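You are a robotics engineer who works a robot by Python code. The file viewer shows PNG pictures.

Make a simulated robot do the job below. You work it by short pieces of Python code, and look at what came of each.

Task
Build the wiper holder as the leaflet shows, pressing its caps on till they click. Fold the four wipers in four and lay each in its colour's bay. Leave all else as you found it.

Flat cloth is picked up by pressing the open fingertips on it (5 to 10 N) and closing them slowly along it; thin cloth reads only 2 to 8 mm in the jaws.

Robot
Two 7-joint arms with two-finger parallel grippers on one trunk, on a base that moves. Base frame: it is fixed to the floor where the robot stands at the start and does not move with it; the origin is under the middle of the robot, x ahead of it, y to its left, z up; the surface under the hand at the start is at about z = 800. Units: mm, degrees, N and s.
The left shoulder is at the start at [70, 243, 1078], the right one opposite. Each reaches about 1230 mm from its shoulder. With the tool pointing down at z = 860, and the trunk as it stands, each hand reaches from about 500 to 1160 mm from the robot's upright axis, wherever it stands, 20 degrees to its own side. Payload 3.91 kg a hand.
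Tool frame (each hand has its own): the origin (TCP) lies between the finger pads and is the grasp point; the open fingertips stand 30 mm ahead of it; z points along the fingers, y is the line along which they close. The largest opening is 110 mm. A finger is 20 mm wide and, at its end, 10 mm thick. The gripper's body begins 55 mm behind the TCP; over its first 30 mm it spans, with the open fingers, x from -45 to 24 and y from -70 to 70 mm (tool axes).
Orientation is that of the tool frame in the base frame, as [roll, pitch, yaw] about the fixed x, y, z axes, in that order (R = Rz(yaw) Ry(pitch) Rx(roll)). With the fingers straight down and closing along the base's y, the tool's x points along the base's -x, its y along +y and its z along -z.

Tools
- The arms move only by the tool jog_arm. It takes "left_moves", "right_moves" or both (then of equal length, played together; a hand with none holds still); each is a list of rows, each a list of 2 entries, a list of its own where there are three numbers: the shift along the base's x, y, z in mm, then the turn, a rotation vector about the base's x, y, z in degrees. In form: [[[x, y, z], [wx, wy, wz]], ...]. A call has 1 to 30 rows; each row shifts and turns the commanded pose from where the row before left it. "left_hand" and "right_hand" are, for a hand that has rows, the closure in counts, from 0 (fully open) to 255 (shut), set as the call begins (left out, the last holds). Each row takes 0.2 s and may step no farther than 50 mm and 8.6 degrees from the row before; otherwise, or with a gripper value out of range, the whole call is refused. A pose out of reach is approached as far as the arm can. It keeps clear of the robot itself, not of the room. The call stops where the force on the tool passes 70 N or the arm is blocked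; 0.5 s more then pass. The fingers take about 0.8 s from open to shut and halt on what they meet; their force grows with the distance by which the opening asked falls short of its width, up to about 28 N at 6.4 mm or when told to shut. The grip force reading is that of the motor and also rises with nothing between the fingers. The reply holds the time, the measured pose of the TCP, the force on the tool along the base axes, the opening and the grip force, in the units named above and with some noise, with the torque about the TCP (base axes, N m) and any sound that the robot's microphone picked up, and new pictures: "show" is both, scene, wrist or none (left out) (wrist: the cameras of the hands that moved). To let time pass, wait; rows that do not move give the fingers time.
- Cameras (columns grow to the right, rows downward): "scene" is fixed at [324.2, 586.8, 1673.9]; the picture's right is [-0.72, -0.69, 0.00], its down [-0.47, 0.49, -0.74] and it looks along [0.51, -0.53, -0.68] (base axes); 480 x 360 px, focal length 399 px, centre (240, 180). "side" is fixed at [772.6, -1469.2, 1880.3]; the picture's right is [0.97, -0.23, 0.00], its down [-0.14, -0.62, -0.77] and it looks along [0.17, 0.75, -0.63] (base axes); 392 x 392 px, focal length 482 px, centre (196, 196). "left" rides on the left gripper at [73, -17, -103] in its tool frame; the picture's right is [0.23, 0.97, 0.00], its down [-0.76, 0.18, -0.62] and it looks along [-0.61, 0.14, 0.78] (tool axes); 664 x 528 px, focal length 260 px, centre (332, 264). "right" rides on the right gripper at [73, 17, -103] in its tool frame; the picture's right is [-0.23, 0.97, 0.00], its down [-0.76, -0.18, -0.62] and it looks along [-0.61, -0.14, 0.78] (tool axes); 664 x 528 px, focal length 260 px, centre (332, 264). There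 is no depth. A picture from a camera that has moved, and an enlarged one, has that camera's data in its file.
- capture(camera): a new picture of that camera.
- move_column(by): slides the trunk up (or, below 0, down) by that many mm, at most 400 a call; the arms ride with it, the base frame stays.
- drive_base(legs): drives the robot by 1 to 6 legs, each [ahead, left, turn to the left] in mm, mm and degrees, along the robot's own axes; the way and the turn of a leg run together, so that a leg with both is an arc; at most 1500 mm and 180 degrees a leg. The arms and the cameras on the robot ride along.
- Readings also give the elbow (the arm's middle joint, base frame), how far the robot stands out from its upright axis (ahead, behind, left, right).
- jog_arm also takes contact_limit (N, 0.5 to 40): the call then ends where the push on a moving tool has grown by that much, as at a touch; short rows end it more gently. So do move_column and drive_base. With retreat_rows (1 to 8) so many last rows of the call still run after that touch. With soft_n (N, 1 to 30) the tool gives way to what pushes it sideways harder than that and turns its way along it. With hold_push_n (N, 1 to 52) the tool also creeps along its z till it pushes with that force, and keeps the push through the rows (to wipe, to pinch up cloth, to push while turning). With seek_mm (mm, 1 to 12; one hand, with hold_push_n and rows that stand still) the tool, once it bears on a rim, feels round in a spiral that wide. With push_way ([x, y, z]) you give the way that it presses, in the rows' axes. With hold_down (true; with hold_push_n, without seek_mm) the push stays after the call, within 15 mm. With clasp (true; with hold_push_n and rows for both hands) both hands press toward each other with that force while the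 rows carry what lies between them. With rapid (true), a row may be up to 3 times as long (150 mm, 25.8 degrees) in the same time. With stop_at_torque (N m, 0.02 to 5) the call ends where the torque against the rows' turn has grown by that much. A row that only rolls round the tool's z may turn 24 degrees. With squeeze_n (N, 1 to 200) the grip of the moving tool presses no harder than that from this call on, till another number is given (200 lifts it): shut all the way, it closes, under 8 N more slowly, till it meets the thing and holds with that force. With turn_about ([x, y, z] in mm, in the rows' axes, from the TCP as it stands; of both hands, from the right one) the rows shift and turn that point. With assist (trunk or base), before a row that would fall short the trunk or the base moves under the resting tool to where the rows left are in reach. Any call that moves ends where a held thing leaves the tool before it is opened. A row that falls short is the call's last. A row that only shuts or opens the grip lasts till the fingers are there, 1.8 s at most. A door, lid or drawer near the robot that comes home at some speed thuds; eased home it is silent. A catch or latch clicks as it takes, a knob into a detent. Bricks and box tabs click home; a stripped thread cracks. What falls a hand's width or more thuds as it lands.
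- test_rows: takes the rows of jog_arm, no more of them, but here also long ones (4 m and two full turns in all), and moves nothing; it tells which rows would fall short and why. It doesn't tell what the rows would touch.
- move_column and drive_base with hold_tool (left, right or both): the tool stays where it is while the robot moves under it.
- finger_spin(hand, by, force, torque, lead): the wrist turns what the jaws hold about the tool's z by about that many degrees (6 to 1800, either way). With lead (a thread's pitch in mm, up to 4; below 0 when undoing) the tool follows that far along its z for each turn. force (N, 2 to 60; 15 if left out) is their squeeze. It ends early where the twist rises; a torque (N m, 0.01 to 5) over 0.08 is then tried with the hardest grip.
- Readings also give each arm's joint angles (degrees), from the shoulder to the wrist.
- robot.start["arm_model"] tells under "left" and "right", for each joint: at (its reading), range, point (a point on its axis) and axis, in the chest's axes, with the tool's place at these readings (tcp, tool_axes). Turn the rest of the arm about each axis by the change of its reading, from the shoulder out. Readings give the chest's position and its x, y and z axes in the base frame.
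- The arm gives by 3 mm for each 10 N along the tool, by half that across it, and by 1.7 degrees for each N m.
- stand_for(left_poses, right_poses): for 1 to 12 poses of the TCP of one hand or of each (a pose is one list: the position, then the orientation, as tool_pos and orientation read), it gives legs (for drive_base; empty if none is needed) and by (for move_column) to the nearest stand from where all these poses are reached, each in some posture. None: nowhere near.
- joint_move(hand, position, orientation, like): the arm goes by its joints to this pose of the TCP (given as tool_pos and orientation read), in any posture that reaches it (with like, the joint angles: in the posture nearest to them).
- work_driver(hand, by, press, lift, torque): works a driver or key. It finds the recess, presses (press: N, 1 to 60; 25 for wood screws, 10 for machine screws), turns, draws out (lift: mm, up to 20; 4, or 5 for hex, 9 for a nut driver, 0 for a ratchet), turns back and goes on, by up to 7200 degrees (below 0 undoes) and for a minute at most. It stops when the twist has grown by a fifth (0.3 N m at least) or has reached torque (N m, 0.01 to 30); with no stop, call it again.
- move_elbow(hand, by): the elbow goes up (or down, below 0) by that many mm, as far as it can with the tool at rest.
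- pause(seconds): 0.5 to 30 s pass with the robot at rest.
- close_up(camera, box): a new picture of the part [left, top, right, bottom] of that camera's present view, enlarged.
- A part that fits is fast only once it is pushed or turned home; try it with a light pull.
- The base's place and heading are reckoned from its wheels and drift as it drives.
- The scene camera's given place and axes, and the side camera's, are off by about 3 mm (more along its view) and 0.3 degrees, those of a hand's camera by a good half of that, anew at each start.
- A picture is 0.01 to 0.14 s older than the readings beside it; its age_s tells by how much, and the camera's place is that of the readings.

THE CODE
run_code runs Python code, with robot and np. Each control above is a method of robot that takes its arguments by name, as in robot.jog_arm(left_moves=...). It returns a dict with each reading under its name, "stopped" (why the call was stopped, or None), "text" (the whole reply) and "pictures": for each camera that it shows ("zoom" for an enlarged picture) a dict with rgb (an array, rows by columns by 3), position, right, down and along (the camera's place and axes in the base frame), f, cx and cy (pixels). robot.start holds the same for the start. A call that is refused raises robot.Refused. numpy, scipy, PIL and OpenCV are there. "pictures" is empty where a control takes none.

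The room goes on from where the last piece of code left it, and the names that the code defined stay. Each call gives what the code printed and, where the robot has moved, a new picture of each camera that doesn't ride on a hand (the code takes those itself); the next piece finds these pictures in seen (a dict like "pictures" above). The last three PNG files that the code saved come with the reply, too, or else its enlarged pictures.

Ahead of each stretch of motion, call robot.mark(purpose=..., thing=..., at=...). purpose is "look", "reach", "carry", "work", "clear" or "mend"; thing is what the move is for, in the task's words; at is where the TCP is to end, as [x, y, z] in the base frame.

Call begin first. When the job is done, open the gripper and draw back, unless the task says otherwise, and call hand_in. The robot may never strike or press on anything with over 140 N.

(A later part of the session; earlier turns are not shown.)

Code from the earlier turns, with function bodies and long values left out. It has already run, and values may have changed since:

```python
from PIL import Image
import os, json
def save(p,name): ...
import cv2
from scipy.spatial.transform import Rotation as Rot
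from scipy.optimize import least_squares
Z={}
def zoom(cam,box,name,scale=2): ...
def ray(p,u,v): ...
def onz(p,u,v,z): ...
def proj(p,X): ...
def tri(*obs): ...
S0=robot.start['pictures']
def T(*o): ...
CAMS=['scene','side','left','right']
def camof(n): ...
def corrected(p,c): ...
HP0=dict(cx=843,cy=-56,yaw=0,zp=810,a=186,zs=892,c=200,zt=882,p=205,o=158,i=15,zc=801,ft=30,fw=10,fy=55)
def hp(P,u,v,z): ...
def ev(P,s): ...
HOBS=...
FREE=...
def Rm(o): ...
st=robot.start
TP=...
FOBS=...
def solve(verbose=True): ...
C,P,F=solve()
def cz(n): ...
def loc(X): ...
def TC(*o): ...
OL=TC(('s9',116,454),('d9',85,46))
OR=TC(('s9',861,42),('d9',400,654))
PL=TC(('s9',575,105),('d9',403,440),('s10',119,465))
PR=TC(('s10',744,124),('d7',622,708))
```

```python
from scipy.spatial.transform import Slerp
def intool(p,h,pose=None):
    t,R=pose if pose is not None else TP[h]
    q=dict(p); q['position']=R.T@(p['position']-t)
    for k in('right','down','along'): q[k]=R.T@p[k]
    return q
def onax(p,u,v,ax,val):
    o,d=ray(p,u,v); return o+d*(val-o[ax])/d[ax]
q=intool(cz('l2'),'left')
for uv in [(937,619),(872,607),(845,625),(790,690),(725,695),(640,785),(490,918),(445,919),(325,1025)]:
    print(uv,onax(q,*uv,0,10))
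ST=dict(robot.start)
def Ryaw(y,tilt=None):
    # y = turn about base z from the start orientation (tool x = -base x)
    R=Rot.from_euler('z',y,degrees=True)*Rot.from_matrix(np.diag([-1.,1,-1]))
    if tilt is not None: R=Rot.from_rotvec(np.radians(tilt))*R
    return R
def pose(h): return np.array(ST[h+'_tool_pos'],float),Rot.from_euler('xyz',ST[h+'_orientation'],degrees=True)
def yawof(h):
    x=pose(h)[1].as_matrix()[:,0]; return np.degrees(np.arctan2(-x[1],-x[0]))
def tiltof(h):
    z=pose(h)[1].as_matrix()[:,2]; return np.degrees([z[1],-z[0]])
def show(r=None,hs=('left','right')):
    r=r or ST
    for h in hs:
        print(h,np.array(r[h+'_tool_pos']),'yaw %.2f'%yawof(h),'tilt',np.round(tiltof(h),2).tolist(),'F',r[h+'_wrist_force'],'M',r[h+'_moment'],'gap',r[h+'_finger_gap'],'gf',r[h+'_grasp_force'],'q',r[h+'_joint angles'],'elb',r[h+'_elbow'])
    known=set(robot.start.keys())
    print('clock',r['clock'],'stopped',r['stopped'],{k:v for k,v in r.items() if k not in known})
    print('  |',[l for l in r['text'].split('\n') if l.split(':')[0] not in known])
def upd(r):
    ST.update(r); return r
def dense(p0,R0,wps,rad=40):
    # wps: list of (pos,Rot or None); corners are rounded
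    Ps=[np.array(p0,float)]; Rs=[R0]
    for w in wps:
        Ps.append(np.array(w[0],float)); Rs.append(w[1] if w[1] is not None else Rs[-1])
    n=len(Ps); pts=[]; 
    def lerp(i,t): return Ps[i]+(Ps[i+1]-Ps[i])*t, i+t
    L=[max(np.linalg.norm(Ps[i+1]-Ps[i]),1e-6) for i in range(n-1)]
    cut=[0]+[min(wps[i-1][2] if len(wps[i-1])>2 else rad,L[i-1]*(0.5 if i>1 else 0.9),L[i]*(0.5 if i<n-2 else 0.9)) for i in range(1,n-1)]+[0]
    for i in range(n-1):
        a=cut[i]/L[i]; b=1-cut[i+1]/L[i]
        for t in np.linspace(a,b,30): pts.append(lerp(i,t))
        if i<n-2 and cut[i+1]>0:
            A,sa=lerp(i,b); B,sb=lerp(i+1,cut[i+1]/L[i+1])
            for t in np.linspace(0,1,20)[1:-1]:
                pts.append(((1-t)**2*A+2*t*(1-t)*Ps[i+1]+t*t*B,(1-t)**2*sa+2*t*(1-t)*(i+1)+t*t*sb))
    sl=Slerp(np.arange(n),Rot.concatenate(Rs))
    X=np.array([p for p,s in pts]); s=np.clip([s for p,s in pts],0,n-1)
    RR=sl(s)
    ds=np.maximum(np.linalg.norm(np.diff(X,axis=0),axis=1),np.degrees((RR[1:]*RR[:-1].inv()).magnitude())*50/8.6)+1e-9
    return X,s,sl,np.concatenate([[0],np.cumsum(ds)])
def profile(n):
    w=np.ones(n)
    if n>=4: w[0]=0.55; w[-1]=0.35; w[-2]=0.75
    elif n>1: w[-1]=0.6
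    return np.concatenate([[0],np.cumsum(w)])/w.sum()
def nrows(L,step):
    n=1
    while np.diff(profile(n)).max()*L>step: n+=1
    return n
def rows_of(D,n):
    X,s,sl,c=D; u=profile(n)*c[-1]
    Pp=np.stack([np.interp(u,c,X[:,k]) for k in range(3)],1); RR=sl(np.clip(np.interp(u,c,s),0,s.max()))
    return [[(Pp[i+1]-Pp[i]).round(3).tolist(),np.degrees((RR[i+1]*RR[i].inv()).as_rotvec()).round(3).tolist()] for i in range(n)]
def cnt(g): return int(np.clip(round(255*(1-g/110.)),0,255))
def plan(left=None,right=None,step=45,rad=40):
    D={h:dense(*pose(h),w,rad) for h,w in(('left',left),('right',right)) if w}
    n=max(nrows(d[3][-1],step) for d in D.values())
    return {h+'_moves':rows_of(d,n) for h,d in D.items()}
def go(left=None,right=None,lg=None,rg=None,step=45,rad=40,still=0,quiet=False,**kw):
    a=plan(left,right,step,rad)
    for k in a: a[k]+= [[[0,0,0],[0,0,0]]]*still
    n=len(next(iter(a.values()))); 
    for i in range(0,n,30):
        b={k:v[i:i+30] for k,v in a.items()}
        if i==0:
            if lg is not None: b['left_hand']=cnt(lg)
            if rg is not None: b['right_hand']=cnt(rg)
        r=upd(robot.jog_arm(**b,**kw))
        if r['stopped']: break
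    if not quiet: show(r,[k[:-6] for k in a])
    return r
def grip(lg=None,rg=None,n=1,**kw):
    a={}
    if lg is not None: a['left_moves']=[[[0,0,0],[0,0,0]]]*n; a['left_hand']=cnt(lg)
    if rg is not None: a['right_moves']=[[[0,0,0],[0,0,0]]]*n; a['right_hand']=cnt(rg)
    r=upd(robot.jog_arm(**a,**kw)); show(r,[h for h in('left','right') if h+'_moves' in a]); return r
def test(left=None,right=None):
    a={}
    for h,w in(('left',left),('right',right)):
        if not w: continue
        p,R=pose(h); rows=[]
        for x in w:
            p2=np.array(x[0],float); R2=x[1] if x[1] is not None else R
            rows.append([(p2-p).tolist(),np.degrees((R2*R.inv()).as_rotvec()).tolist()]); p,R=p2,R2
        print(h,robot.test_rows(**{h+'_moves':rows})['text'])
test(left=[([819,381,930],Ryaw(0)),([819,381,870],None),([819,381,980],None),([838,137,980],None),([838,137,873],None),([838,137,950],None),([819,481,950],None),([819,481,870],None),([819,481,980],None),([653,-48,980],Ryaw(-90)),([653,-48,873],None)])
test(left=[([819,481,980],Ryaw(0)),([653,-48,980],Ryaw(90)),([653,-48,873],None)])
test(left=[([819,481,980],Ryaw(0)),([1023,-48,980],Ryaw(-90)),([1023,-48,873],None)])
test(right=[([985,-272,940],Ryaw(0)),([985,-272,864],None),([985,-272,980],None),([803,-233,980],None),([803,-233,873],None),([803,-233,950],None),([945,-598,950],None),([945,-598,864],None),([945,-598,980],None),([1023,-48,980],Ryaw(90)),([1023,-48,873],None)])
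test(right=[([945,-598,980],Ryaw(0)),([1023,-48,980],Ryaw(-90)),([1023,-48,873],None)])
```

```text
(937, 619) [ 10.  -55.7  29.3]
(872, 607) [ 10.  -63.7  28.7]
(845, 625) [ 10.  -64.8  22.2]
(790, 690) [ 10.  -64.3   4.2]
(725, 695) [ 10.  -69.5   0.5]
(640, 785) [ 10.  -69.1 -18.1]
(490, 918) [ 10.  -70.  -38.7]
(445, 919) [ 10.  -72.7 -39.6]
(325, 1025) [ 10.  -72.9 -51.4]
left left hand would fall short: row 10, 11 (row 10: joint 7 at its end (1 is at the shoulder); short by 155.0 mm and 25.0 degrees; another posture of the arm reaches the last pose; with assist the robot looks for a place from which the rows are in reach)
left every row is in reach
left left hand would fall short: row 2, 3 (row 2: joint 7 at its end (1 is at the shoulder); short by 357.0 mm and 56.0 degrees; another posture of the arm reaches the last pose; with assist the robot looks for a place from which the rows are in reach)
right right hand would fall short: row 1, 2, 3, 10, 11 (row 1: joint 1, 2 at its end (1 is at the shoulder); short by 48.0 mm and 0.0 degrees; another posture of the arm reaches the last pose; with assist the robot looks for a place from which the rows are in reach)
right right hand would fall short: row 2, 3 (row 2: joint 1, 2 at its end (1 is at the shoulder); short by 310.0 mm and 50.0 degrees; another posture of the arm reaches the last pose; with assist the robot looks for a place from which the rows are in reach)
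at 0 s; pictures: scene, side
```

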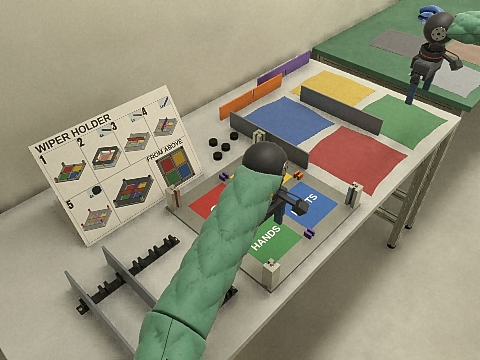

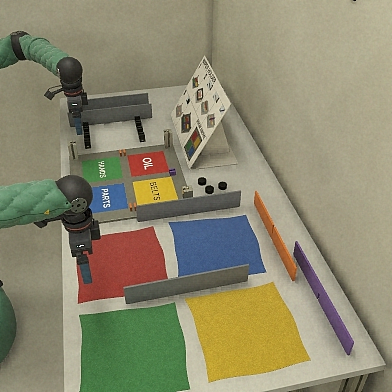

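```python
AM=robot.start['arm_model']
def chest(r=None):
    r=r or ST; A=np.array(r['chest axes']).T; return np.array(r['chest position'],float),A
def fk(h,q,ch=None,allp=False):
    m=AM[h]; R=np.eye(3); t=np.zeros(3); pts=[]; axs=[]
    for i in range(7):
        a=np.array(m['axis'][i],float); a/=np.linalg.norm(a); p=np.array(m['point'][i],float)
        pts.append(R@p+t); axs.append(R@a)
        Ri=cv2.Rodrigues(a*np.radians(q[i]-m['at'][i]))[0]
        t=t+R@(p-Ri@p); R=R@Ri
    c,A=ch or chest()
    Pt=c+A@(R@np.array(m['tcp'])+t); Rt=A@R@np.array(m['tool_axes']).T
    if allp: return Pt,Rt,np.array(pts)@A.T+c,np.array(axs)@A.T
    return Pt,Rt
def ik(h,p,R,q0,ch=None,w=0.02):
    lo,hi=np.array(AM[h]['range']).T; q0=np.clip(q0,lo+1.1,hi-1.1); Rt=R.as_matrix()
    def f(q):
        a,b=fk(h,q,ch); 
        return np.concatenate([a-p,5*np.degrees(Rot.from_matrix(b@Rt.T).as_rotvec()),w*(q-q0)])
    s=least_squares(f,q0,bounds=(lo+1,hi-1),max_nfev=60)
    return s.x,np.linalg.norm(s.fun[:6])
for h in('left','right'): print(fk(h,ST[h+'_joint angles'])[0],ST[h+'_tool_pos'])
rng=np.random.default_rng(0)
def family(h,p,R,n=40,ch=None):
    lo,hi=np.array(AM[h]['range']).T; out=[]
    for k in range(n):
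        q,e=ik(h,np.array(p,float),R,rng.uniform(lo,hi),ch,w=0.002)
        if e<1: out.append(q)
    out.sort(key=lambda q:(np.sign(q[5]),q[0]))
    for q in out: print(np.round(q).astype(int),'elbow',fk(h,q,ch,True)[2][3].round())
family('right',[985,-272,900],Ryaw(0),30)
print()
family('right',[690,-611,1022],Ryaw(0),30)
print(robot.test_rows(right_moves=[[[255,13,-90],[0,0,0]],[[0,0,-70],[0,0,0]],[[0,0,110],[0,0,0]],[[-107,365,0],[0,0,0]],[[0,0,-100],[0,0,0]]])['text'])
```

```text
[684.9 136.3 986.5] [692.9, 134.5, 980.4]
[ 681.  -609.3 1030.4] [689.6, -611.3, 1022.7]
[  68   24  -41   65   52 -113   24] elbow [ 548. -439.  913.]
[  68   24  -42   65   53 -113   25] elbow [ 547. -441.  915.]
[  72   28  -52   65   62 -109   28] elbow [ 546. -467.  948.]
[  76   30  -61   65   69 -104   30] elbow [ 545. -484.  979.]
[  78   31  -66   65   73 -102   31] elbow [ 545. -491.  996.]
[ 111  -22  133   65 -124  -70  -29] elbow [ 555.  -65. 1242.]
[ 116  -17  146   65 -138  -64  -24] elbow [ 553. -107. 1282.]
[ 70 -22  47  65 124 111 150] elbow [559. -65. 927.]
[  72   28  -52   65 -118  108 -152] elbow [ 546. -467.  949.]
[  87   33  -83   65  -94   94 -148] elbow [ 544. -506. 1059.]
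[  96   33 -100   65  -82   86 -148] elbow [ 543. -504. 1122.]
[  98   32 -105   65  -79   84 -148] elbow [ 543. -501. 1139.]
[111 -22 133  65  56  70 151] elbow [ 555.  -65. 1242.]
[112 -22 134  65  55  70 151] elbow [ 555.  -67. 1244.]
[116 -17 146  65  42  64 156] elbow [ 553. -107. 1282.]

[-22 146 -11  99 147 -55  -5] elbow [ 268. -553. 1476.]
[  62   72  -40   99   85 -114   22] elbow [ 252. -749. 1012.]
[  62   72  -40   99   85 -114   22] elbow [ 252. -749. 1012.]
[  81  -12   65   99  -85 -114  -84] elbow [ 602. -161. 1012.]
[  88   77  -73   99   92 -105   22] elbow [ 230. -760. 1082.]
[  91   77  -77   99   93 -104   22] elbow [ 228. -761. 1090.]
[  94   77  -81   99   93 -103   22] elbow [ 227. -761. 1096.]
[ 137   74 -132   99  102  -92   21] elbow [ 211. -754. 1191.]
[ 140    0  137   99 -148  -54  -56] elbow [ 436. -271. 1477.]
[ -29  113   27   99  -71   83 -162] elbow [ 207. -735. 1259.]
[  64   72  -42   99  -95  113 -158] elbow [ 250. -751. 1019.]
[ 83 -13  67  99  94 112  96] elbow [ 602. -154. 1028.]
[ 99 -17  86  99  81  95  97] elbow [ 592. -123. 1162.]
[103 -17  91  99  77  90  98] elbow [ 584. -122. 1200.]
[ 118   77 -109   99  -82   97 -158] elbow [ 217. -760. 1143.]
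[121 -13 112  99  61  73 105] elbow [ 537. -152. 1338.]
[126 -11 119  99  55  68 108] elbow [ 513. -175. 1383.]
[ 135   74 -130   99  -78   92 -159] elbow [ 211. -754. 1187.]
[147   8 146  99  16  50 137] elbow [ 388. -341. 1506.]
every row is in reach
at 0 s; pictures: scene, side
```

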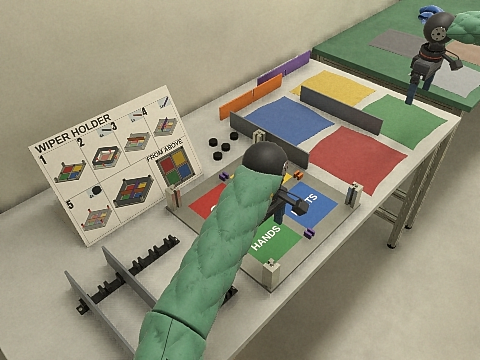

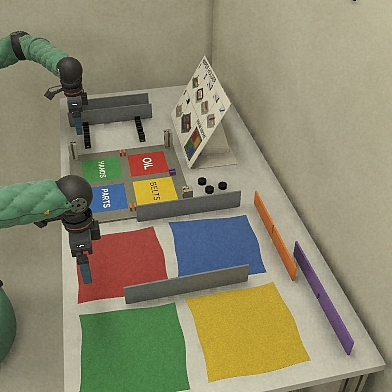

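```python
def shot(h,name=None,scale=2):
    r=robot.capture(camera=h); p=dict(r['pictures'][h]); 
    im=Image.fromarray(p['rgb'])
    if scale!=1: im=im.resize((im.width*scale,im.height*scale),Image.LANCZOS)
    name=name or h[0]+'_last'
    im.save(name+'.png'); p['rgb']=np.array(im); p['f']*=scale; p['cx']*=scale; p['cy']*=scale; p['cam']=h
    if h in('left','right'): p['pose']=(pose(h)[0],pose(h)[1].as_matrix())
    Z[name]=p; return p
def overlay(n,lines,out=None,col=(0,255,255)):
    p=cz(n); im=np.ascontiguousarray(p['rgb'].copy())
    for L in lines:
        L=np.array(L,float).reshape(-1,3)
        if len(L)>1:
            pts=np.concatenate([np.linspace(L[i],L[i+1],40) for i in range(len(L)-1)])
            ok=(pts-p['position'])@p['along']>10
            uv=proj(p,pts)
            for k in range(len(uv)-1):
                if ok[k] and ok[k+1] and np.abs(uv[k:k+2]).max()<5000:
                    cv2.line(im,tuple(((uv[k]-0.5)*16).astype(int).tolist()),tuple(((uv[k+1]-0.5)*16).astype(int).tolist()),col,1,cv2.LINE_AA,4)
        else:
            uv=proj(p,L[0])
            if np.abs(uv).max()<5000: cv2.circle(im,tuple(((uv-0.5)*16).astype(int).tolist()),48,col,1,cv2.LINE_AA,4)
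    Image.fromarray(im).save((out or n)+'.png')
def boxtop(A,B,t=6):
    A=np.array(A,float);B=np.array(B,float); d=(B-A)/np.linalg.norm(B-A); n=np.array([-d[1],d[0],0])*t/2
    return [A+n,B+n,B-n,A-n,A+n]
sc=corrected(S0['scene'],C['scene'])
print('leaflet top',onax(sc,26,121,1,393),onax(sc,166,85,1,-26))
robot.mark(purpose='reach',thing='wall of the wiper holder',at=[819,381,868])
go(left=[([800,350,975],Ryaw(0.15),80),([819,381,925],Ryaw(0.15))],lg=30)
shot('left','lw3'); overlay('lw3',[boxtop(F['W3n'],F['W3f']),boxtop([642.7,480.4,875],F['W4f'])])
```

```text
leaflet top [1136.4  393.  1186.8] [1216.9  -26.  1067.7]
left [817.7 381.6 926.2] yaw -0.10 tilt [-0.1, -0.1] F [0.1, 0.0, -0.1] M [0.01, 0.01, -0.01] gap 30.7 gf 0.0 q [88.2, 56.1, -82.7, 95.9, -90.7, 95.3, -140.5] elb [402.0, 671.0, 1073.0]
clock 2.6 stopped None {"left joints allow a turn about the tool's z of": [30.0, -310.0]}
  | ["left joints allow a turn about the tool's z of: [30.0, -310.0]"]
at 3 s; pictures: scene, side, lw3.png
```

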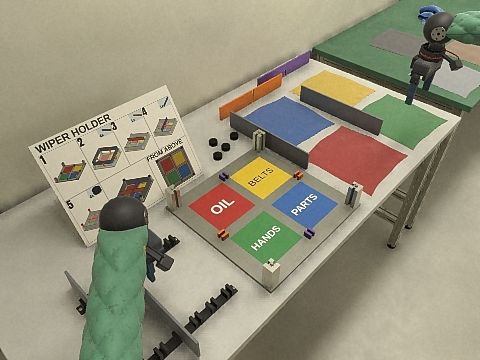

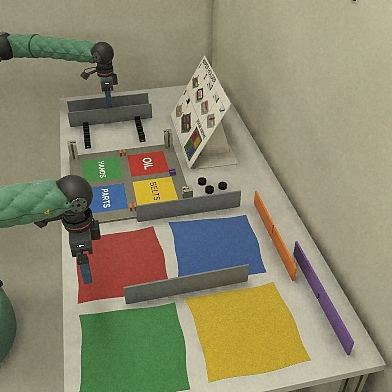

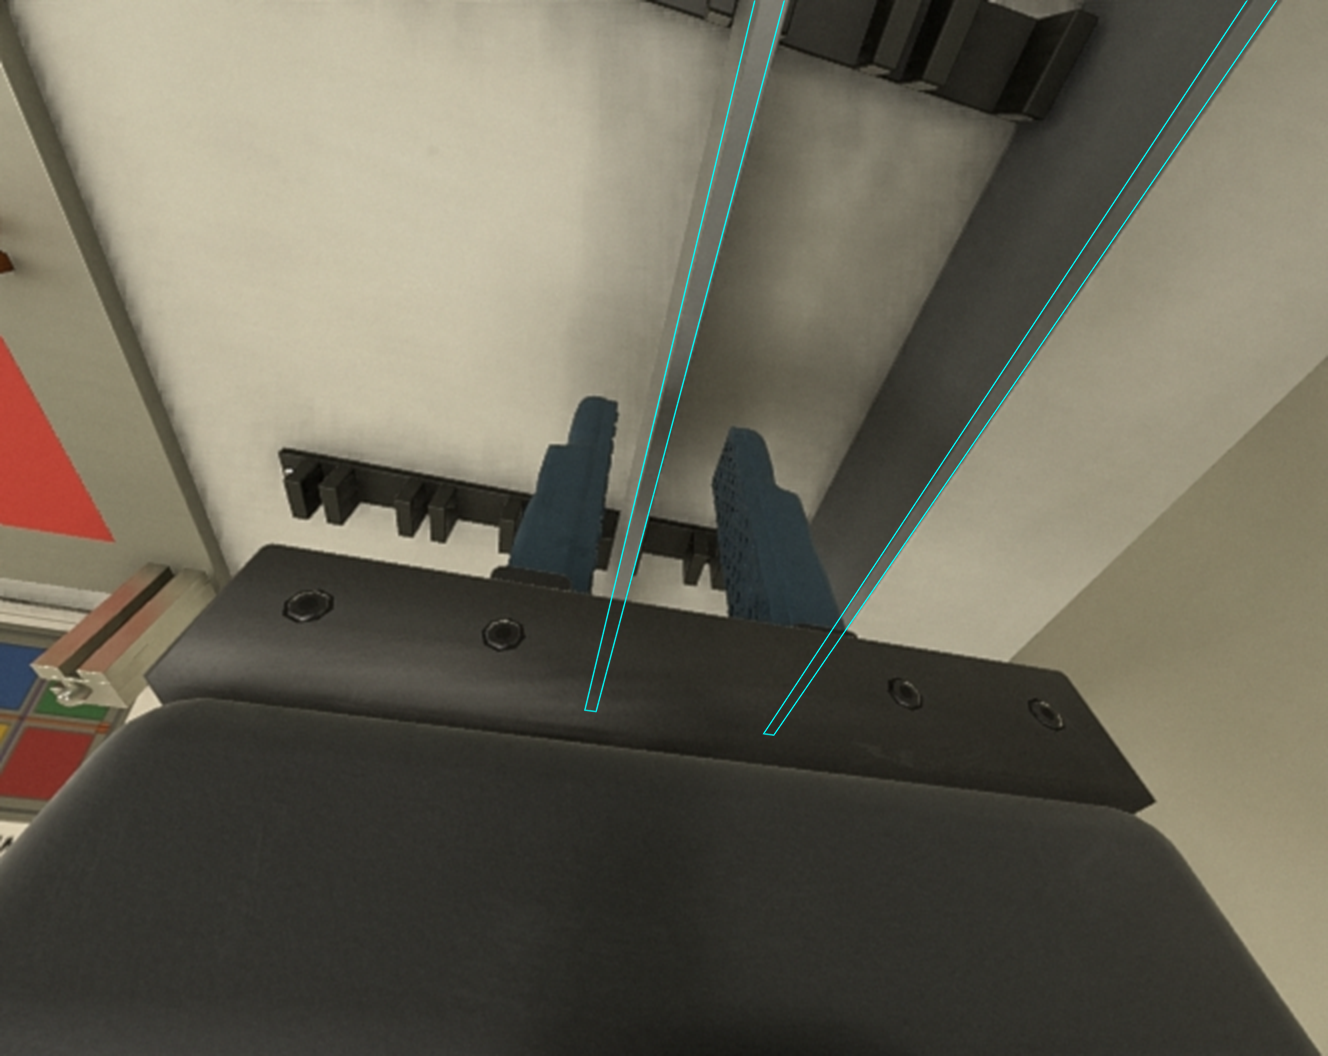

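```python
zoom('scene',[140,300,220,360],'s11')
zoom('side',[58,92,108,142],'d11')
zoom('scene',[205,135,345,265],'s12')
```

```text
at 3 s; pictures: s11.png, d11.png, s12.png
```

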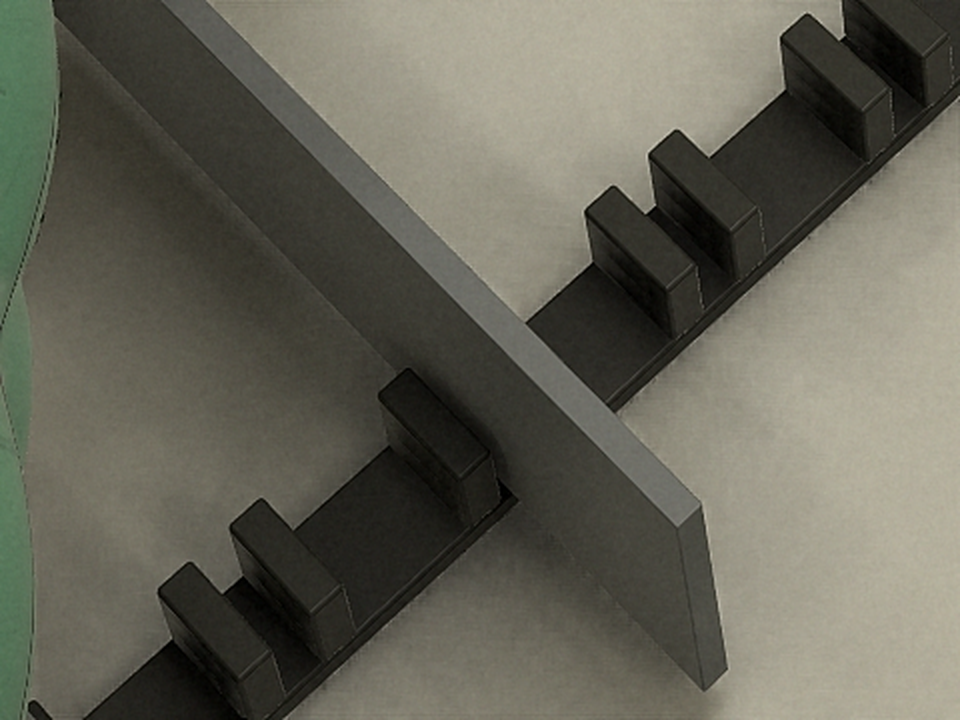

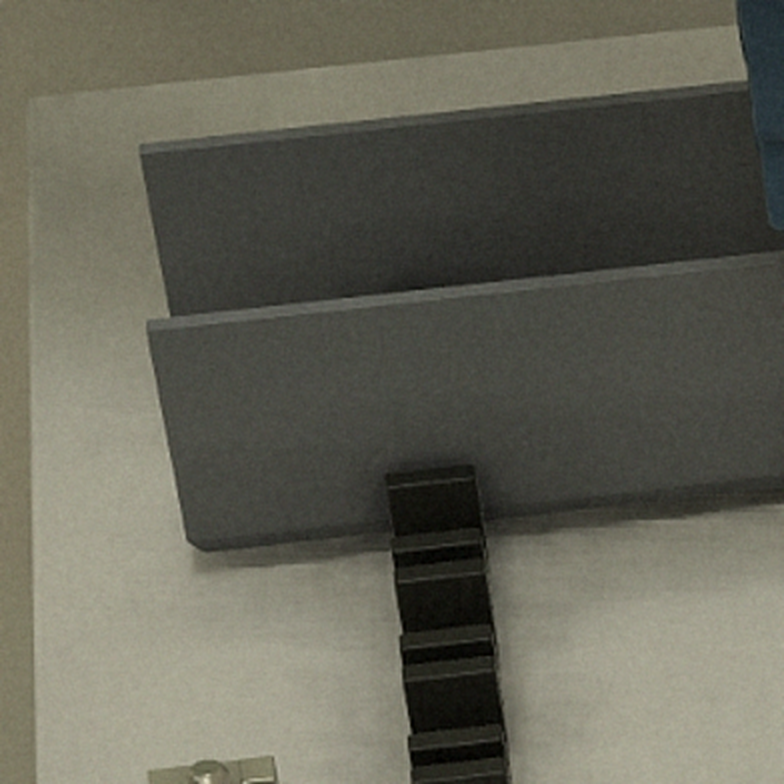

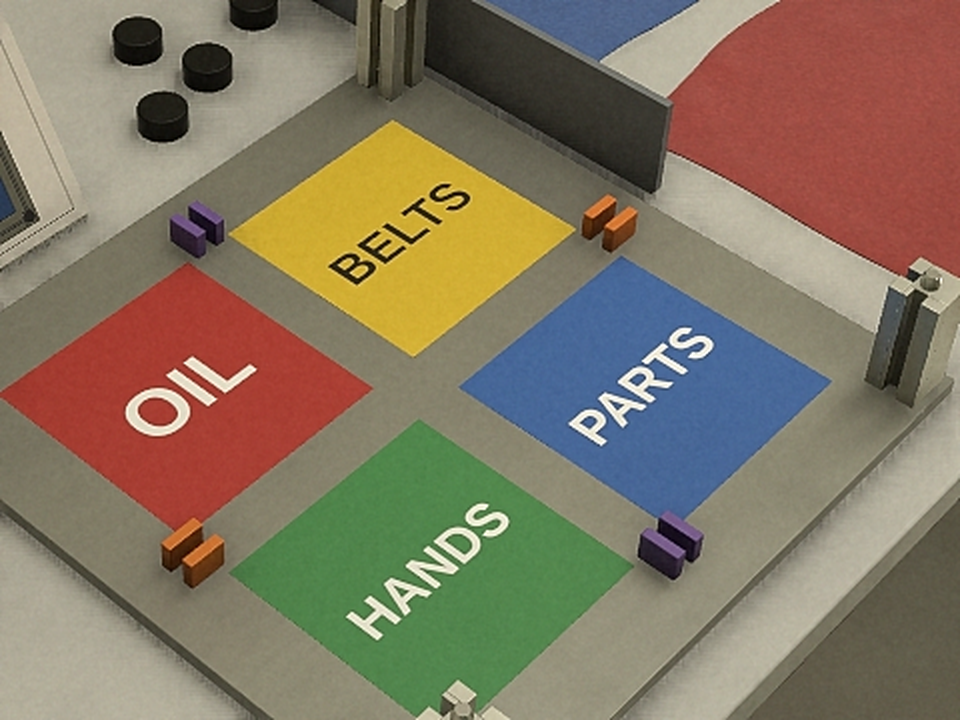

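```python
FREE['W3n']+=[('s11',689,515),('d11',147,325)]
FREE['screwF']+=[('lw3',287,471)]
HOBS+=[('o,o,zp',[('lw3',114,542)]),('o,-o,zp',[('s12',393,120)]),('i,-i,zp',[('s12',413,357)]),('i,i,zp',[('s12',374,388)]),('-i,i,zp',[('s12',419,419)]),('-i,-i,zp',[('s12',459,388)]),('-o,i,zp',[('s12',634,566)]),('-i,o,zp',[('s12',229,572)])]
C,P,F=solve(False)
print({k:round(float(v),2) for k,v in P.items()}); print(F['W3n'],F['W3f'],onz(cz('d11'),141,150,875),F['W4f'])
c3=(F['W3n']+F['W3f'])/2
robot.mark(purpose='reach',thing='wall of the wiper holder',at=[c3[0],c3[1],868])
go(left=[([c3[0],c3[1],868],Ryaw(0.1))],step=30)
grip(lg=0)
G3=pose('left'); 
```

```text
{'cx': 837.79, 'cy': -48.2, 'yaw': -0.07, 'zp': 810.0, 'a': 184.76, 'zs': 889.08, 'c': 199.49, 'zt': 880.69, 'p': 204.2, 'o': 157.67, 'i': 16.15, 'zc': 801.79, 'ft': 29.77, 'fw': 9.8, 'fy': 56.0}
[642.1 381.5 875.3] [994.6 381.2 874.7] [642.1 482.2 875. ] [994.6 481.  874.9]
left [818.8 381.6 867.9] yaw 0.50 tilt [0.0, 0.0] F [0.2, 0.4, 0.0] M [-0.05, 0.04, 0.0] gap 30.7 gf 0.0 q [84.4, 56.1, -83.7, 95.8, -93.2, 91.5, -140.1] elb [401.0, 671.0, 1050.0]
clock 3.6 stopped None {"left joints allow a turn about the tool's z of": [30.0, -310.0]}
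  | ["left joints allow a turn about the tool's z of: [30.0, -310.0]"]
left [818.4 380.9 867.7] yaw 0.30 tilt [-0.0, -0.0] F [0.5, 0.7, 0.2] M [0.0, 0.07, -0.1] gap 5.7 gf 27.9 q [84.4, 56.1, -83.8, 95.8, -93.2, 91.5, -140.2] elb [401.0, 671.0, 1050.0]
clock 4.3 stopped None {'left_mean force': [0.11, 0.32, 0.28], 'right_mean force': [-0.12, 0.17, -0.3], "left joints allow a turn about the tool's z of": [30.0, -310.0]}
  | ['left_mean force: [0.11, 0.32, 0.28]', 'right_mean force: [-0.12, 0.17, -0.3]', "left joints allow a turn about the tool's z of: [30.0, -310.0]"]
at 4 s; pictures: scene, side
```

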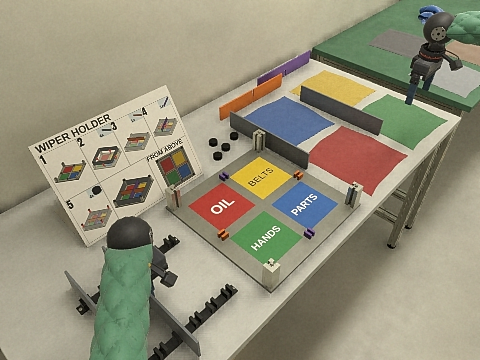

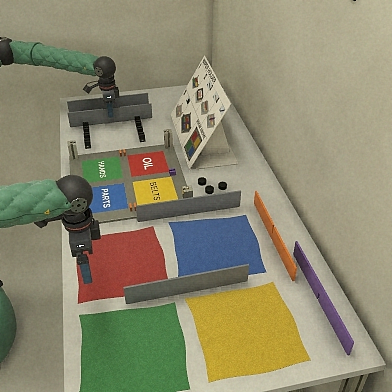

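```python
def refresh(n=8):
    acc={h:[] for h in('left','right')}
    for i in range(n):
        r=robot.capture(camera='side')
        if 'left_tool_pos' not in r: print('no readings',r.keys()); return
        for h in acc: acc[h].append((r[h+'_tool_pos'],r[h+'_orientation'],r[h+'_wrist_force'],r[h+'_moment']))
    for h in acc:
        ST[h+'_tool_pos']=np.mean([a[0] for a in acc[h]],0).round(2).tolist()
        ST[h+'_orientation']=Rot.from_euler('xyz',[a[1] for a in acc[h]],degrees=True).mean().as_euler('xyz',degrees=True).tolist()
        ST[h+'_wrist_force']=np.mean([a[2] for a in acc[h]],0).round(2).tolist()
        ST[h+'_moment']=np.mean([a[3] for a in acc[h]],0).round(3).tolist()
    return acc
acc=refresh()
if acc: print([a[0] for a in acc['left']],[a[1] for a in acc['left']])
tl=hp(P,0,P['a'],0)
robot.mark(purpose='carry',thing='wall of the wiper holder',at=[tl[0],tl[1],871])
go(left=[([818.4,381,968],Ryaw(0.1),50),([tl[0],tl[1],968],Ryaw(P['yaw']),20),([tl[0],tl[1],947],None)])
refresh(); show(hs=['left'])
def holder_lines(P):
    L=[]
    for su in(1,-1):
        for sv in(1,-1):
            o,i=P['o'],P['i']
            L.append([hp(P,su*a,sv*b,P['zp']) for a,b in[(i,i),(i,o),(o,o),(o,i),(i,i)]])
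            L.append([hp(P,su*P['a'],sv*P['a'],P['zs'])])
    return L
def heldwall(h,top,bot,half=176.3,off=0,t=6):
    p,R=pose(h); R=R.as_matrix()
    f=lambda x,y,z:p+R@np.array([x+off,y,z])
    return [[f(half,t/2,top),f(-half,t/2,top),f(-half,-t/2,top),f(half,-t/2,top),f(half,t/2,top)],
            [f(half,t/2,top),f(half,t/2,bot),f(-half,t/2,bot),f(-half,t/2,top)],[f(half,-t/2,top),f(half,-t/2,bot),f(-half,-t/2,bot),f(-half,-t/2,top)]]
def zoomat(cam,X,w,name):
    p=corrected(S0[cam],C[cam]); u,v=proj(p,X); H,W=S0[cam]['rgb'].shape[:2]; hh=w*H/W
    l=int(np.clip(u-w/2,0,W-w)); t=int(np.clip(v-hh/2,0,H-hh))
    z=zoom(cam,[l,t,l+int(w),t+int(hh)],name); z['cam']=cam; return z
shot('left','lh'); overlay('lh',holder_lines(P)+heldwall('left',-7.3,60.7))
zoomat('side',hp(P,-185,185,890),50,'dA'); overlay('dA',holder_lines(P)+heldwall('left',-7.3,60.7))
zoomat('side',hp(P,185,185,890),50,'dB'); overlay('dB',holder_lines(P)+heldwall('left',-7.3,60.7))
```

```text
no readings dict_keys(['stopped', 'text', 'taken', 'pictures'])
left [838.3 137.3 947.1] yaw 0.00 tilt [0.0, 0.0] F [0.0, 0.0, -1.9] M [-0.01, 0.0, -0.01] gap 5.7 gf 27.9 q [90.2, 36.5, -83.2, 93.4, -89.8, 96.5, -123.1] elb [526.0, 535.0, 1085.0]
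clock 7.3 stopped None {"left joints allow a turn about the tool's z of": [40.0, -290.0]}
  | ["left joints allow a turn about the tool's z of: [40.0, -290.0]"]
no readings dict_keys(['stopped', 'text', 'taken', 'pictures'])
left [838.3 137.3 947.1] yaw 0.00 tilt [0.0, 0.0] F [0.0, 0.0, -1.9] M [-0.01, 0.0, -0.01] gap 5.7 gf 27.9 q [90.2, 36.5, -83.2, 93.4, -89.8, 96.5, -123.1] elb [526.0, 535.0, 1085.0]
clock 7.3 stopped None {"left joints allow a turn about the tool's z of": [40.0, -290.0], 'left_mean force': [0.11, 0.32, 0.28], 'right_mean force': [-0.12, 0.17, -0.3]}
  | ["left joints allow a turn about the tool's z of: [40.0, -290.0]"]
at 7 s; pictures: scene, side, lh.png, dA.png, dB.png
```

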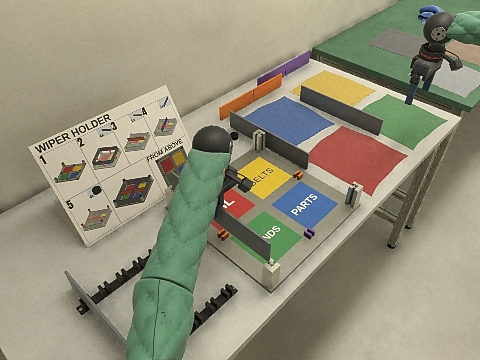

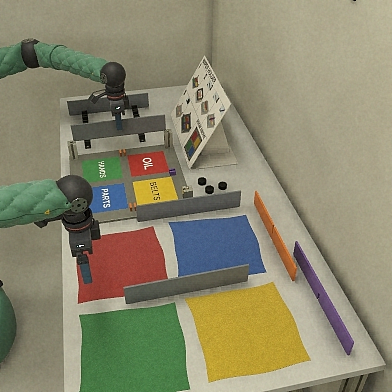

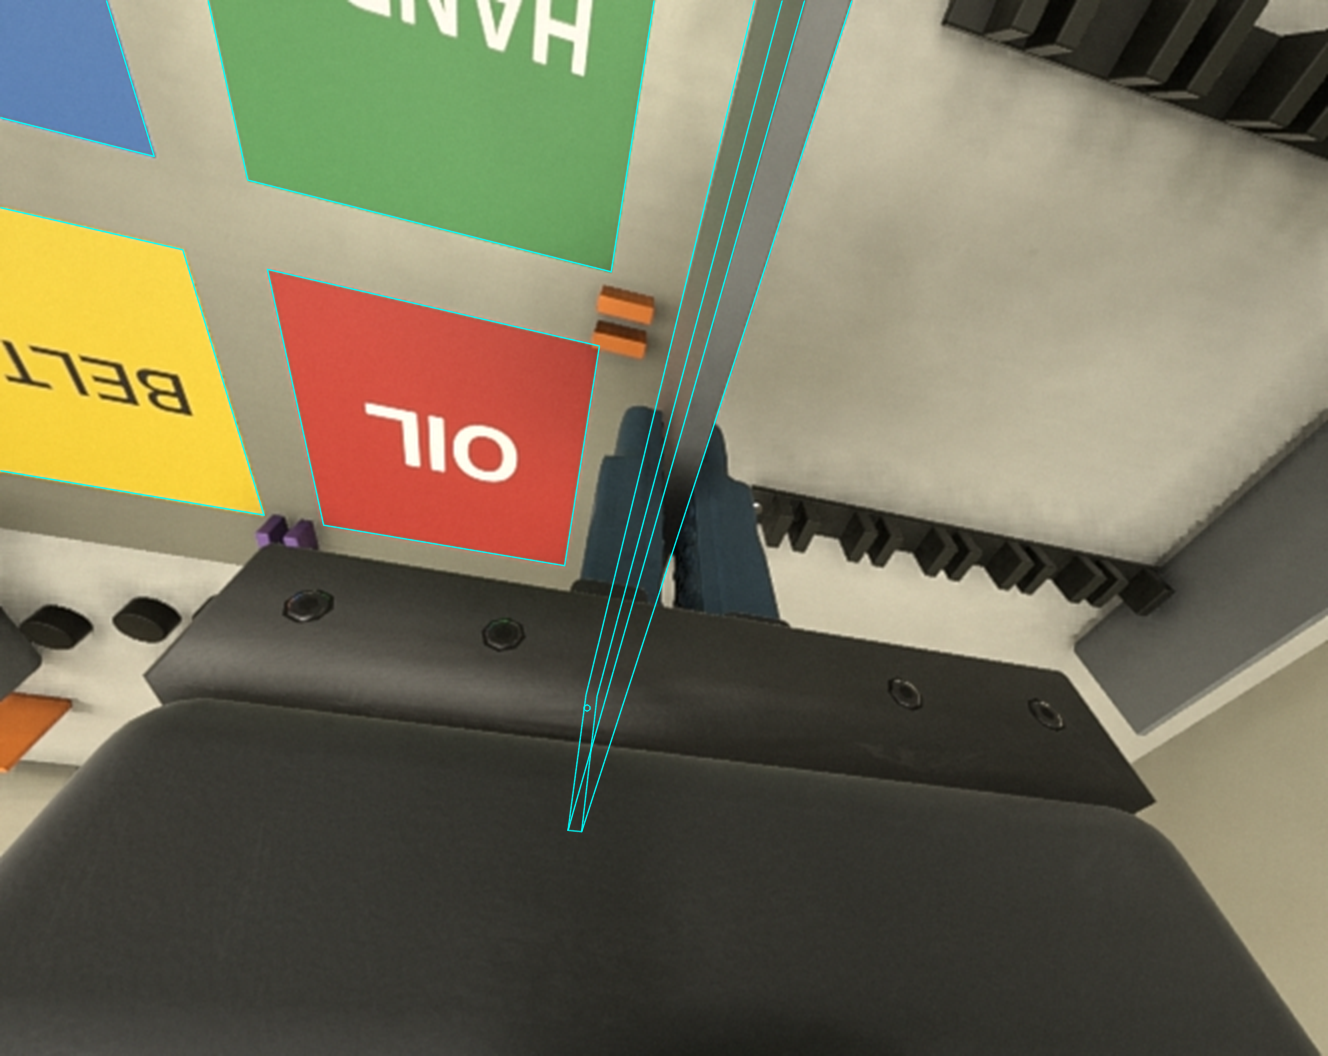

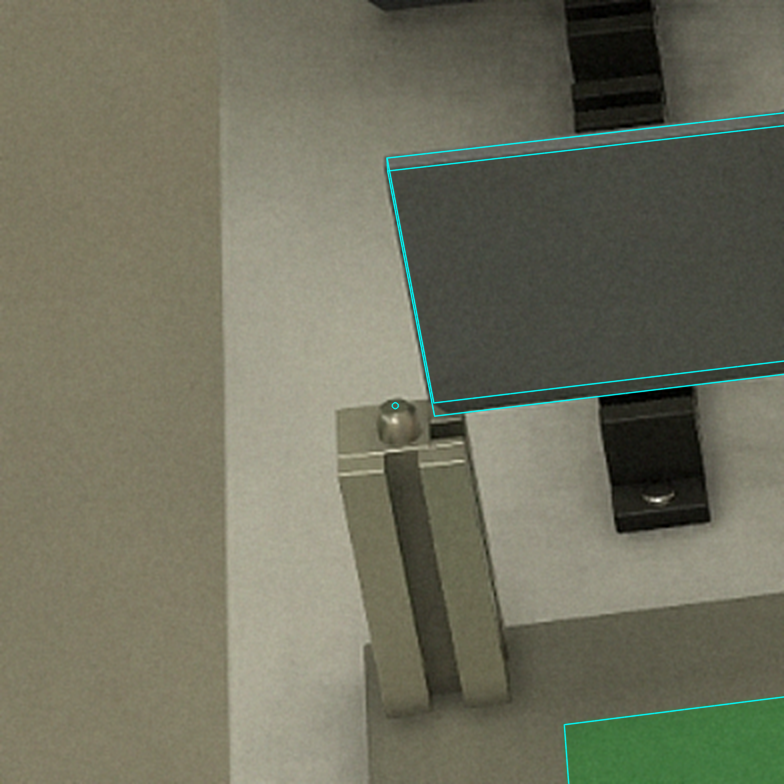

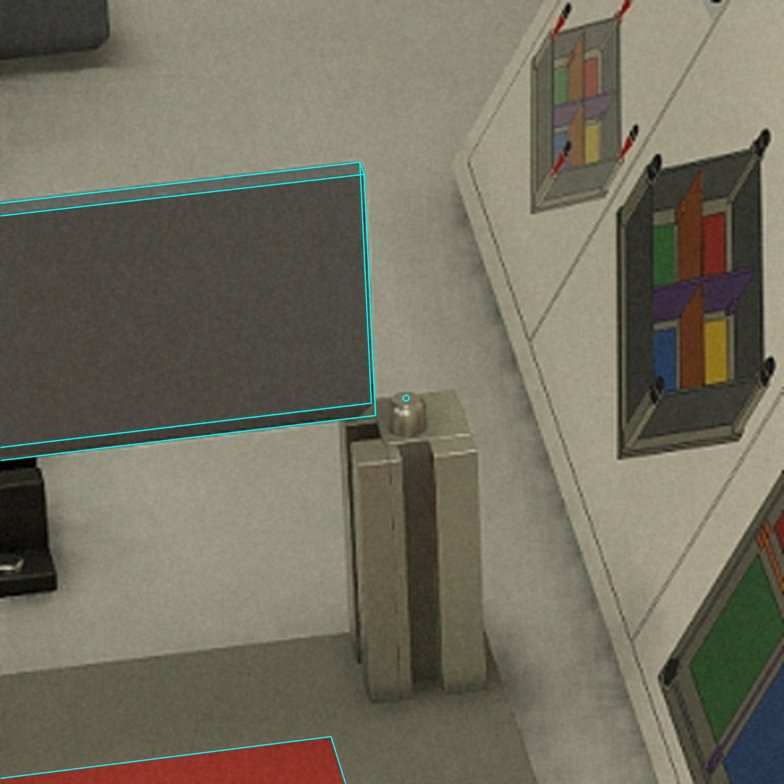

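```python
def show(r=None,hs=('left','right')):
    r=r or ST
    for h in hs:
        print(h,np.array(r[h+'_tool_pos']),'yaw %.2f'%yawof(h),'tilt',np.round(tiltof(h),2).tolist(),'F',r[h+'_wrist_force'],'M',r[h+'_moment'],'gap',r[h+'_finger_gap'],'gf',r[h+'_grasp_force'],'q',np.round(r[h+'_joint angles']).astype(int).tolist(),'elb',r[h+'_elbow'])
    known=set(robot.start.keys())
    print('  clock',r['clock'],'stopped',r['stopped'],[l for l in r['text'].split('\n') if l.split(':')[0] not in known and 'joints allow' not in l])
robot.mark(purpose='work',thing='wall of the wiper holder',at=[tl[0],tl[1],871])
r=go(left=[([tl[0],tl[1],940],Ryaw(P['yaw']),2),([tl[0],tl[1],868],None)],step=8,contact_limit=7)
```

```text
left [838.3 137.  871.6] yaw 0.00 tilt [0.1, 0.0] F [1.0, 0.4, 3.1] M [0.03, -0.22, 0.0] gap 5.7 gf 27.8 q [86, 37, -85, 94, -94, 92, -123] elb [525.0, 536.0, 1049.0]
  clock 10.9 stopped None []
at 11 s; pictures: scene, side
```

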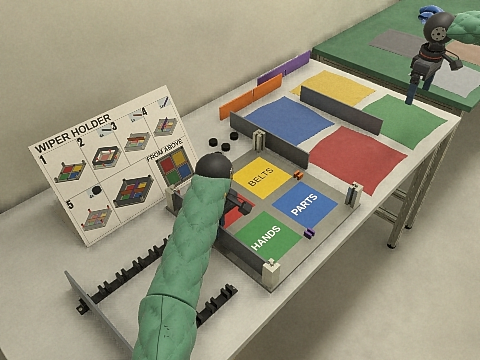

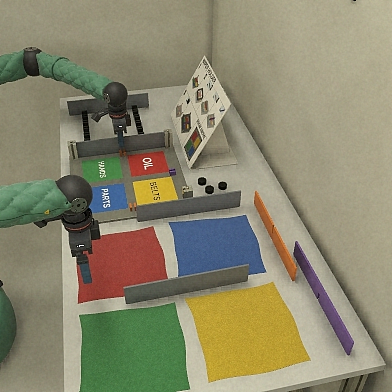

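```python
robot.mark(purpose='clear',thing='wall of the wiper holder',at=[838,137,935])
grip(lg=30)
robot.mark(purpose='reach',thing='wall of the wiper holder',at=[818.4,481.5,868])
go(left=[([838,137,940],None,25),([818.4,481.5,940],Ryaw(-0.1),25),([818.4,481.5,905],None)])
shot('left','lw4'); overlay('lw4',[boxtop([642.1,482.2,875],F['W4f'])])
```

```text
left [838.4 137.5 871.3] yaw 0.00 tilt [0.1, 0.0] F [0.1, -0.2, 0.3] M [0.03, 0.02, -0.01] gap 29.8 gf 0.2 q [86, 37, -85, 94, -94, 92, -123] elb [524.0, 536.0, 1049.0]
  clock 11.8 stopped None ['left_mean force: [0.06, 0.05, -0.16]', 'right_mean force: [-0.07, 0.32, -0.12]']
left [818.3 480.4 901.7] yaw 0.00 tilt [0.1, 0.1] F [-0.1, 0.2, 0.2] M [-0.03, -0.02, -0.01] gap 29.8 gf 0.1 q [87, 61, -84, 92, -92, 94, -150] elb [361.0, 700.0, 1066.0]
  clock 15.2 stopped None []
at 15 s; pictures: scene, side, lw4.png
```

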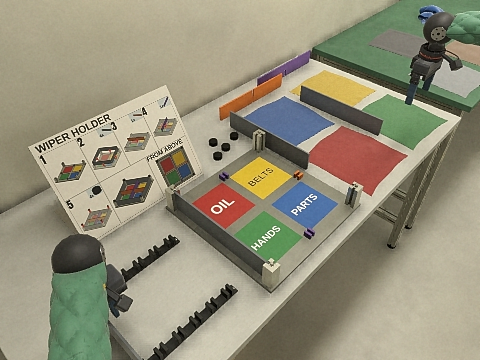

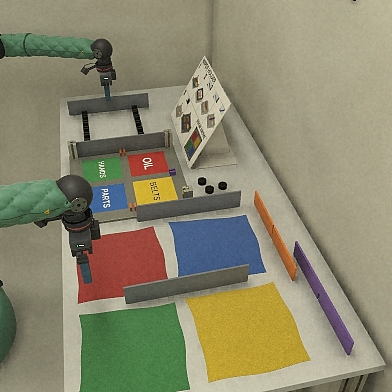

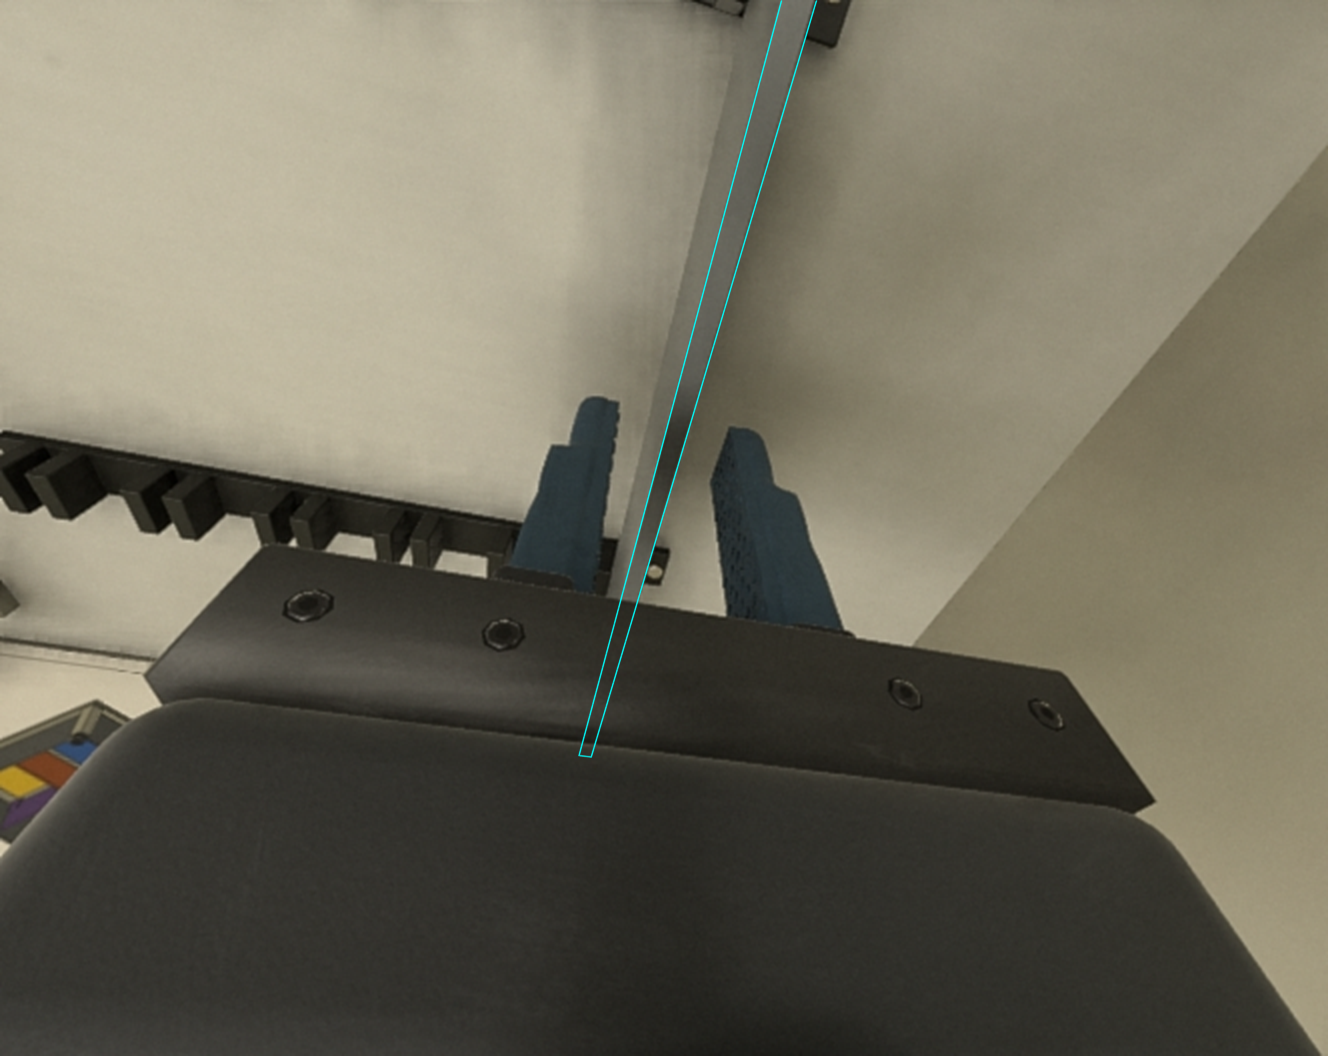

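```python
go(left=[([818.4,481.5,868],Ryaw(-0.1))],step=25)
grip(lg=0)
G4=pose('left')
tn=hp(P,-P['a'],0,0)
off4=G4[0][0]-818.35   # TCP ahead of the wall's middle
print('off',off4)
robot.mark(purpose='carry',thing='wall of the wiper holder',at=[tn[0],tn[1],871])
go(left=[([818.4,481.5,975],Ryaw(0),50),([tn[0],tn[1]+off4,975],Ryaw(90+P['yaw']),20),([tn[0],tn[1]+off4,947],None)])
top4=G4[0][2]-875
shot('left','lh'); overlay('lh',holder_lines(P)+heldwall('left',top4,top4+68,off=off4))
zoomat('scene',hp(P,-185,185,890),70,'sA'); overlay('sA',holder_lines(P)+heldwall('left',top4,top4+68,off=off4))
zoomat('scene',hp(P,-185,-185,890),70,'sB'); overlay('sB',holder_lines(P)+heldwall('left',top4,top4+68,off=off4))
```

```text
left [818.4 481.2 867.9] yaw 0.00 tilt [0.1, 0.1] F [0.2, 0.0, 0.2] M [0.01, 0.03, 0.0] gap 29.8 gf 0.1 q [85, 61, -84, 92, -93, 91, -150] elb [360.0, 700.0, 1055.0]
  clock 16.1 stopped None []
left [818.5 481.7 868.6] yaw 0.00 tilt [-0.2, -0.2] F [-0.5, 0.0, 1.1] M [0.05, -0.01, 0.0] gap 5.7 gf 28.0 q [84, 62, -84, 92, -93, 91, -150] elb [359.0, 700.9, 1054.0]
  clock 16.8 stopped None ['left_mean force: [-0.13, 0.0, 0.42]', 'right_mean force: [0.21, 0.17, -0.15]']
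off 0.14999999999997726
left [653.5 -47.4 946.6] yaw 89.60 tilt [-0.0, -0.0] F [-0.1, 0.2, -2.1] M [-0.01, -0.02, -0.01] gap 5.7 gf 27.8 q [92, 26, -85, 112, -87, 95, -5] elb [570.0, 450.0, 1098.0]
  clock 21.2 stopped None []
at 21 s; pictures: scene, side, lh.png, sA.png, sB.png
```

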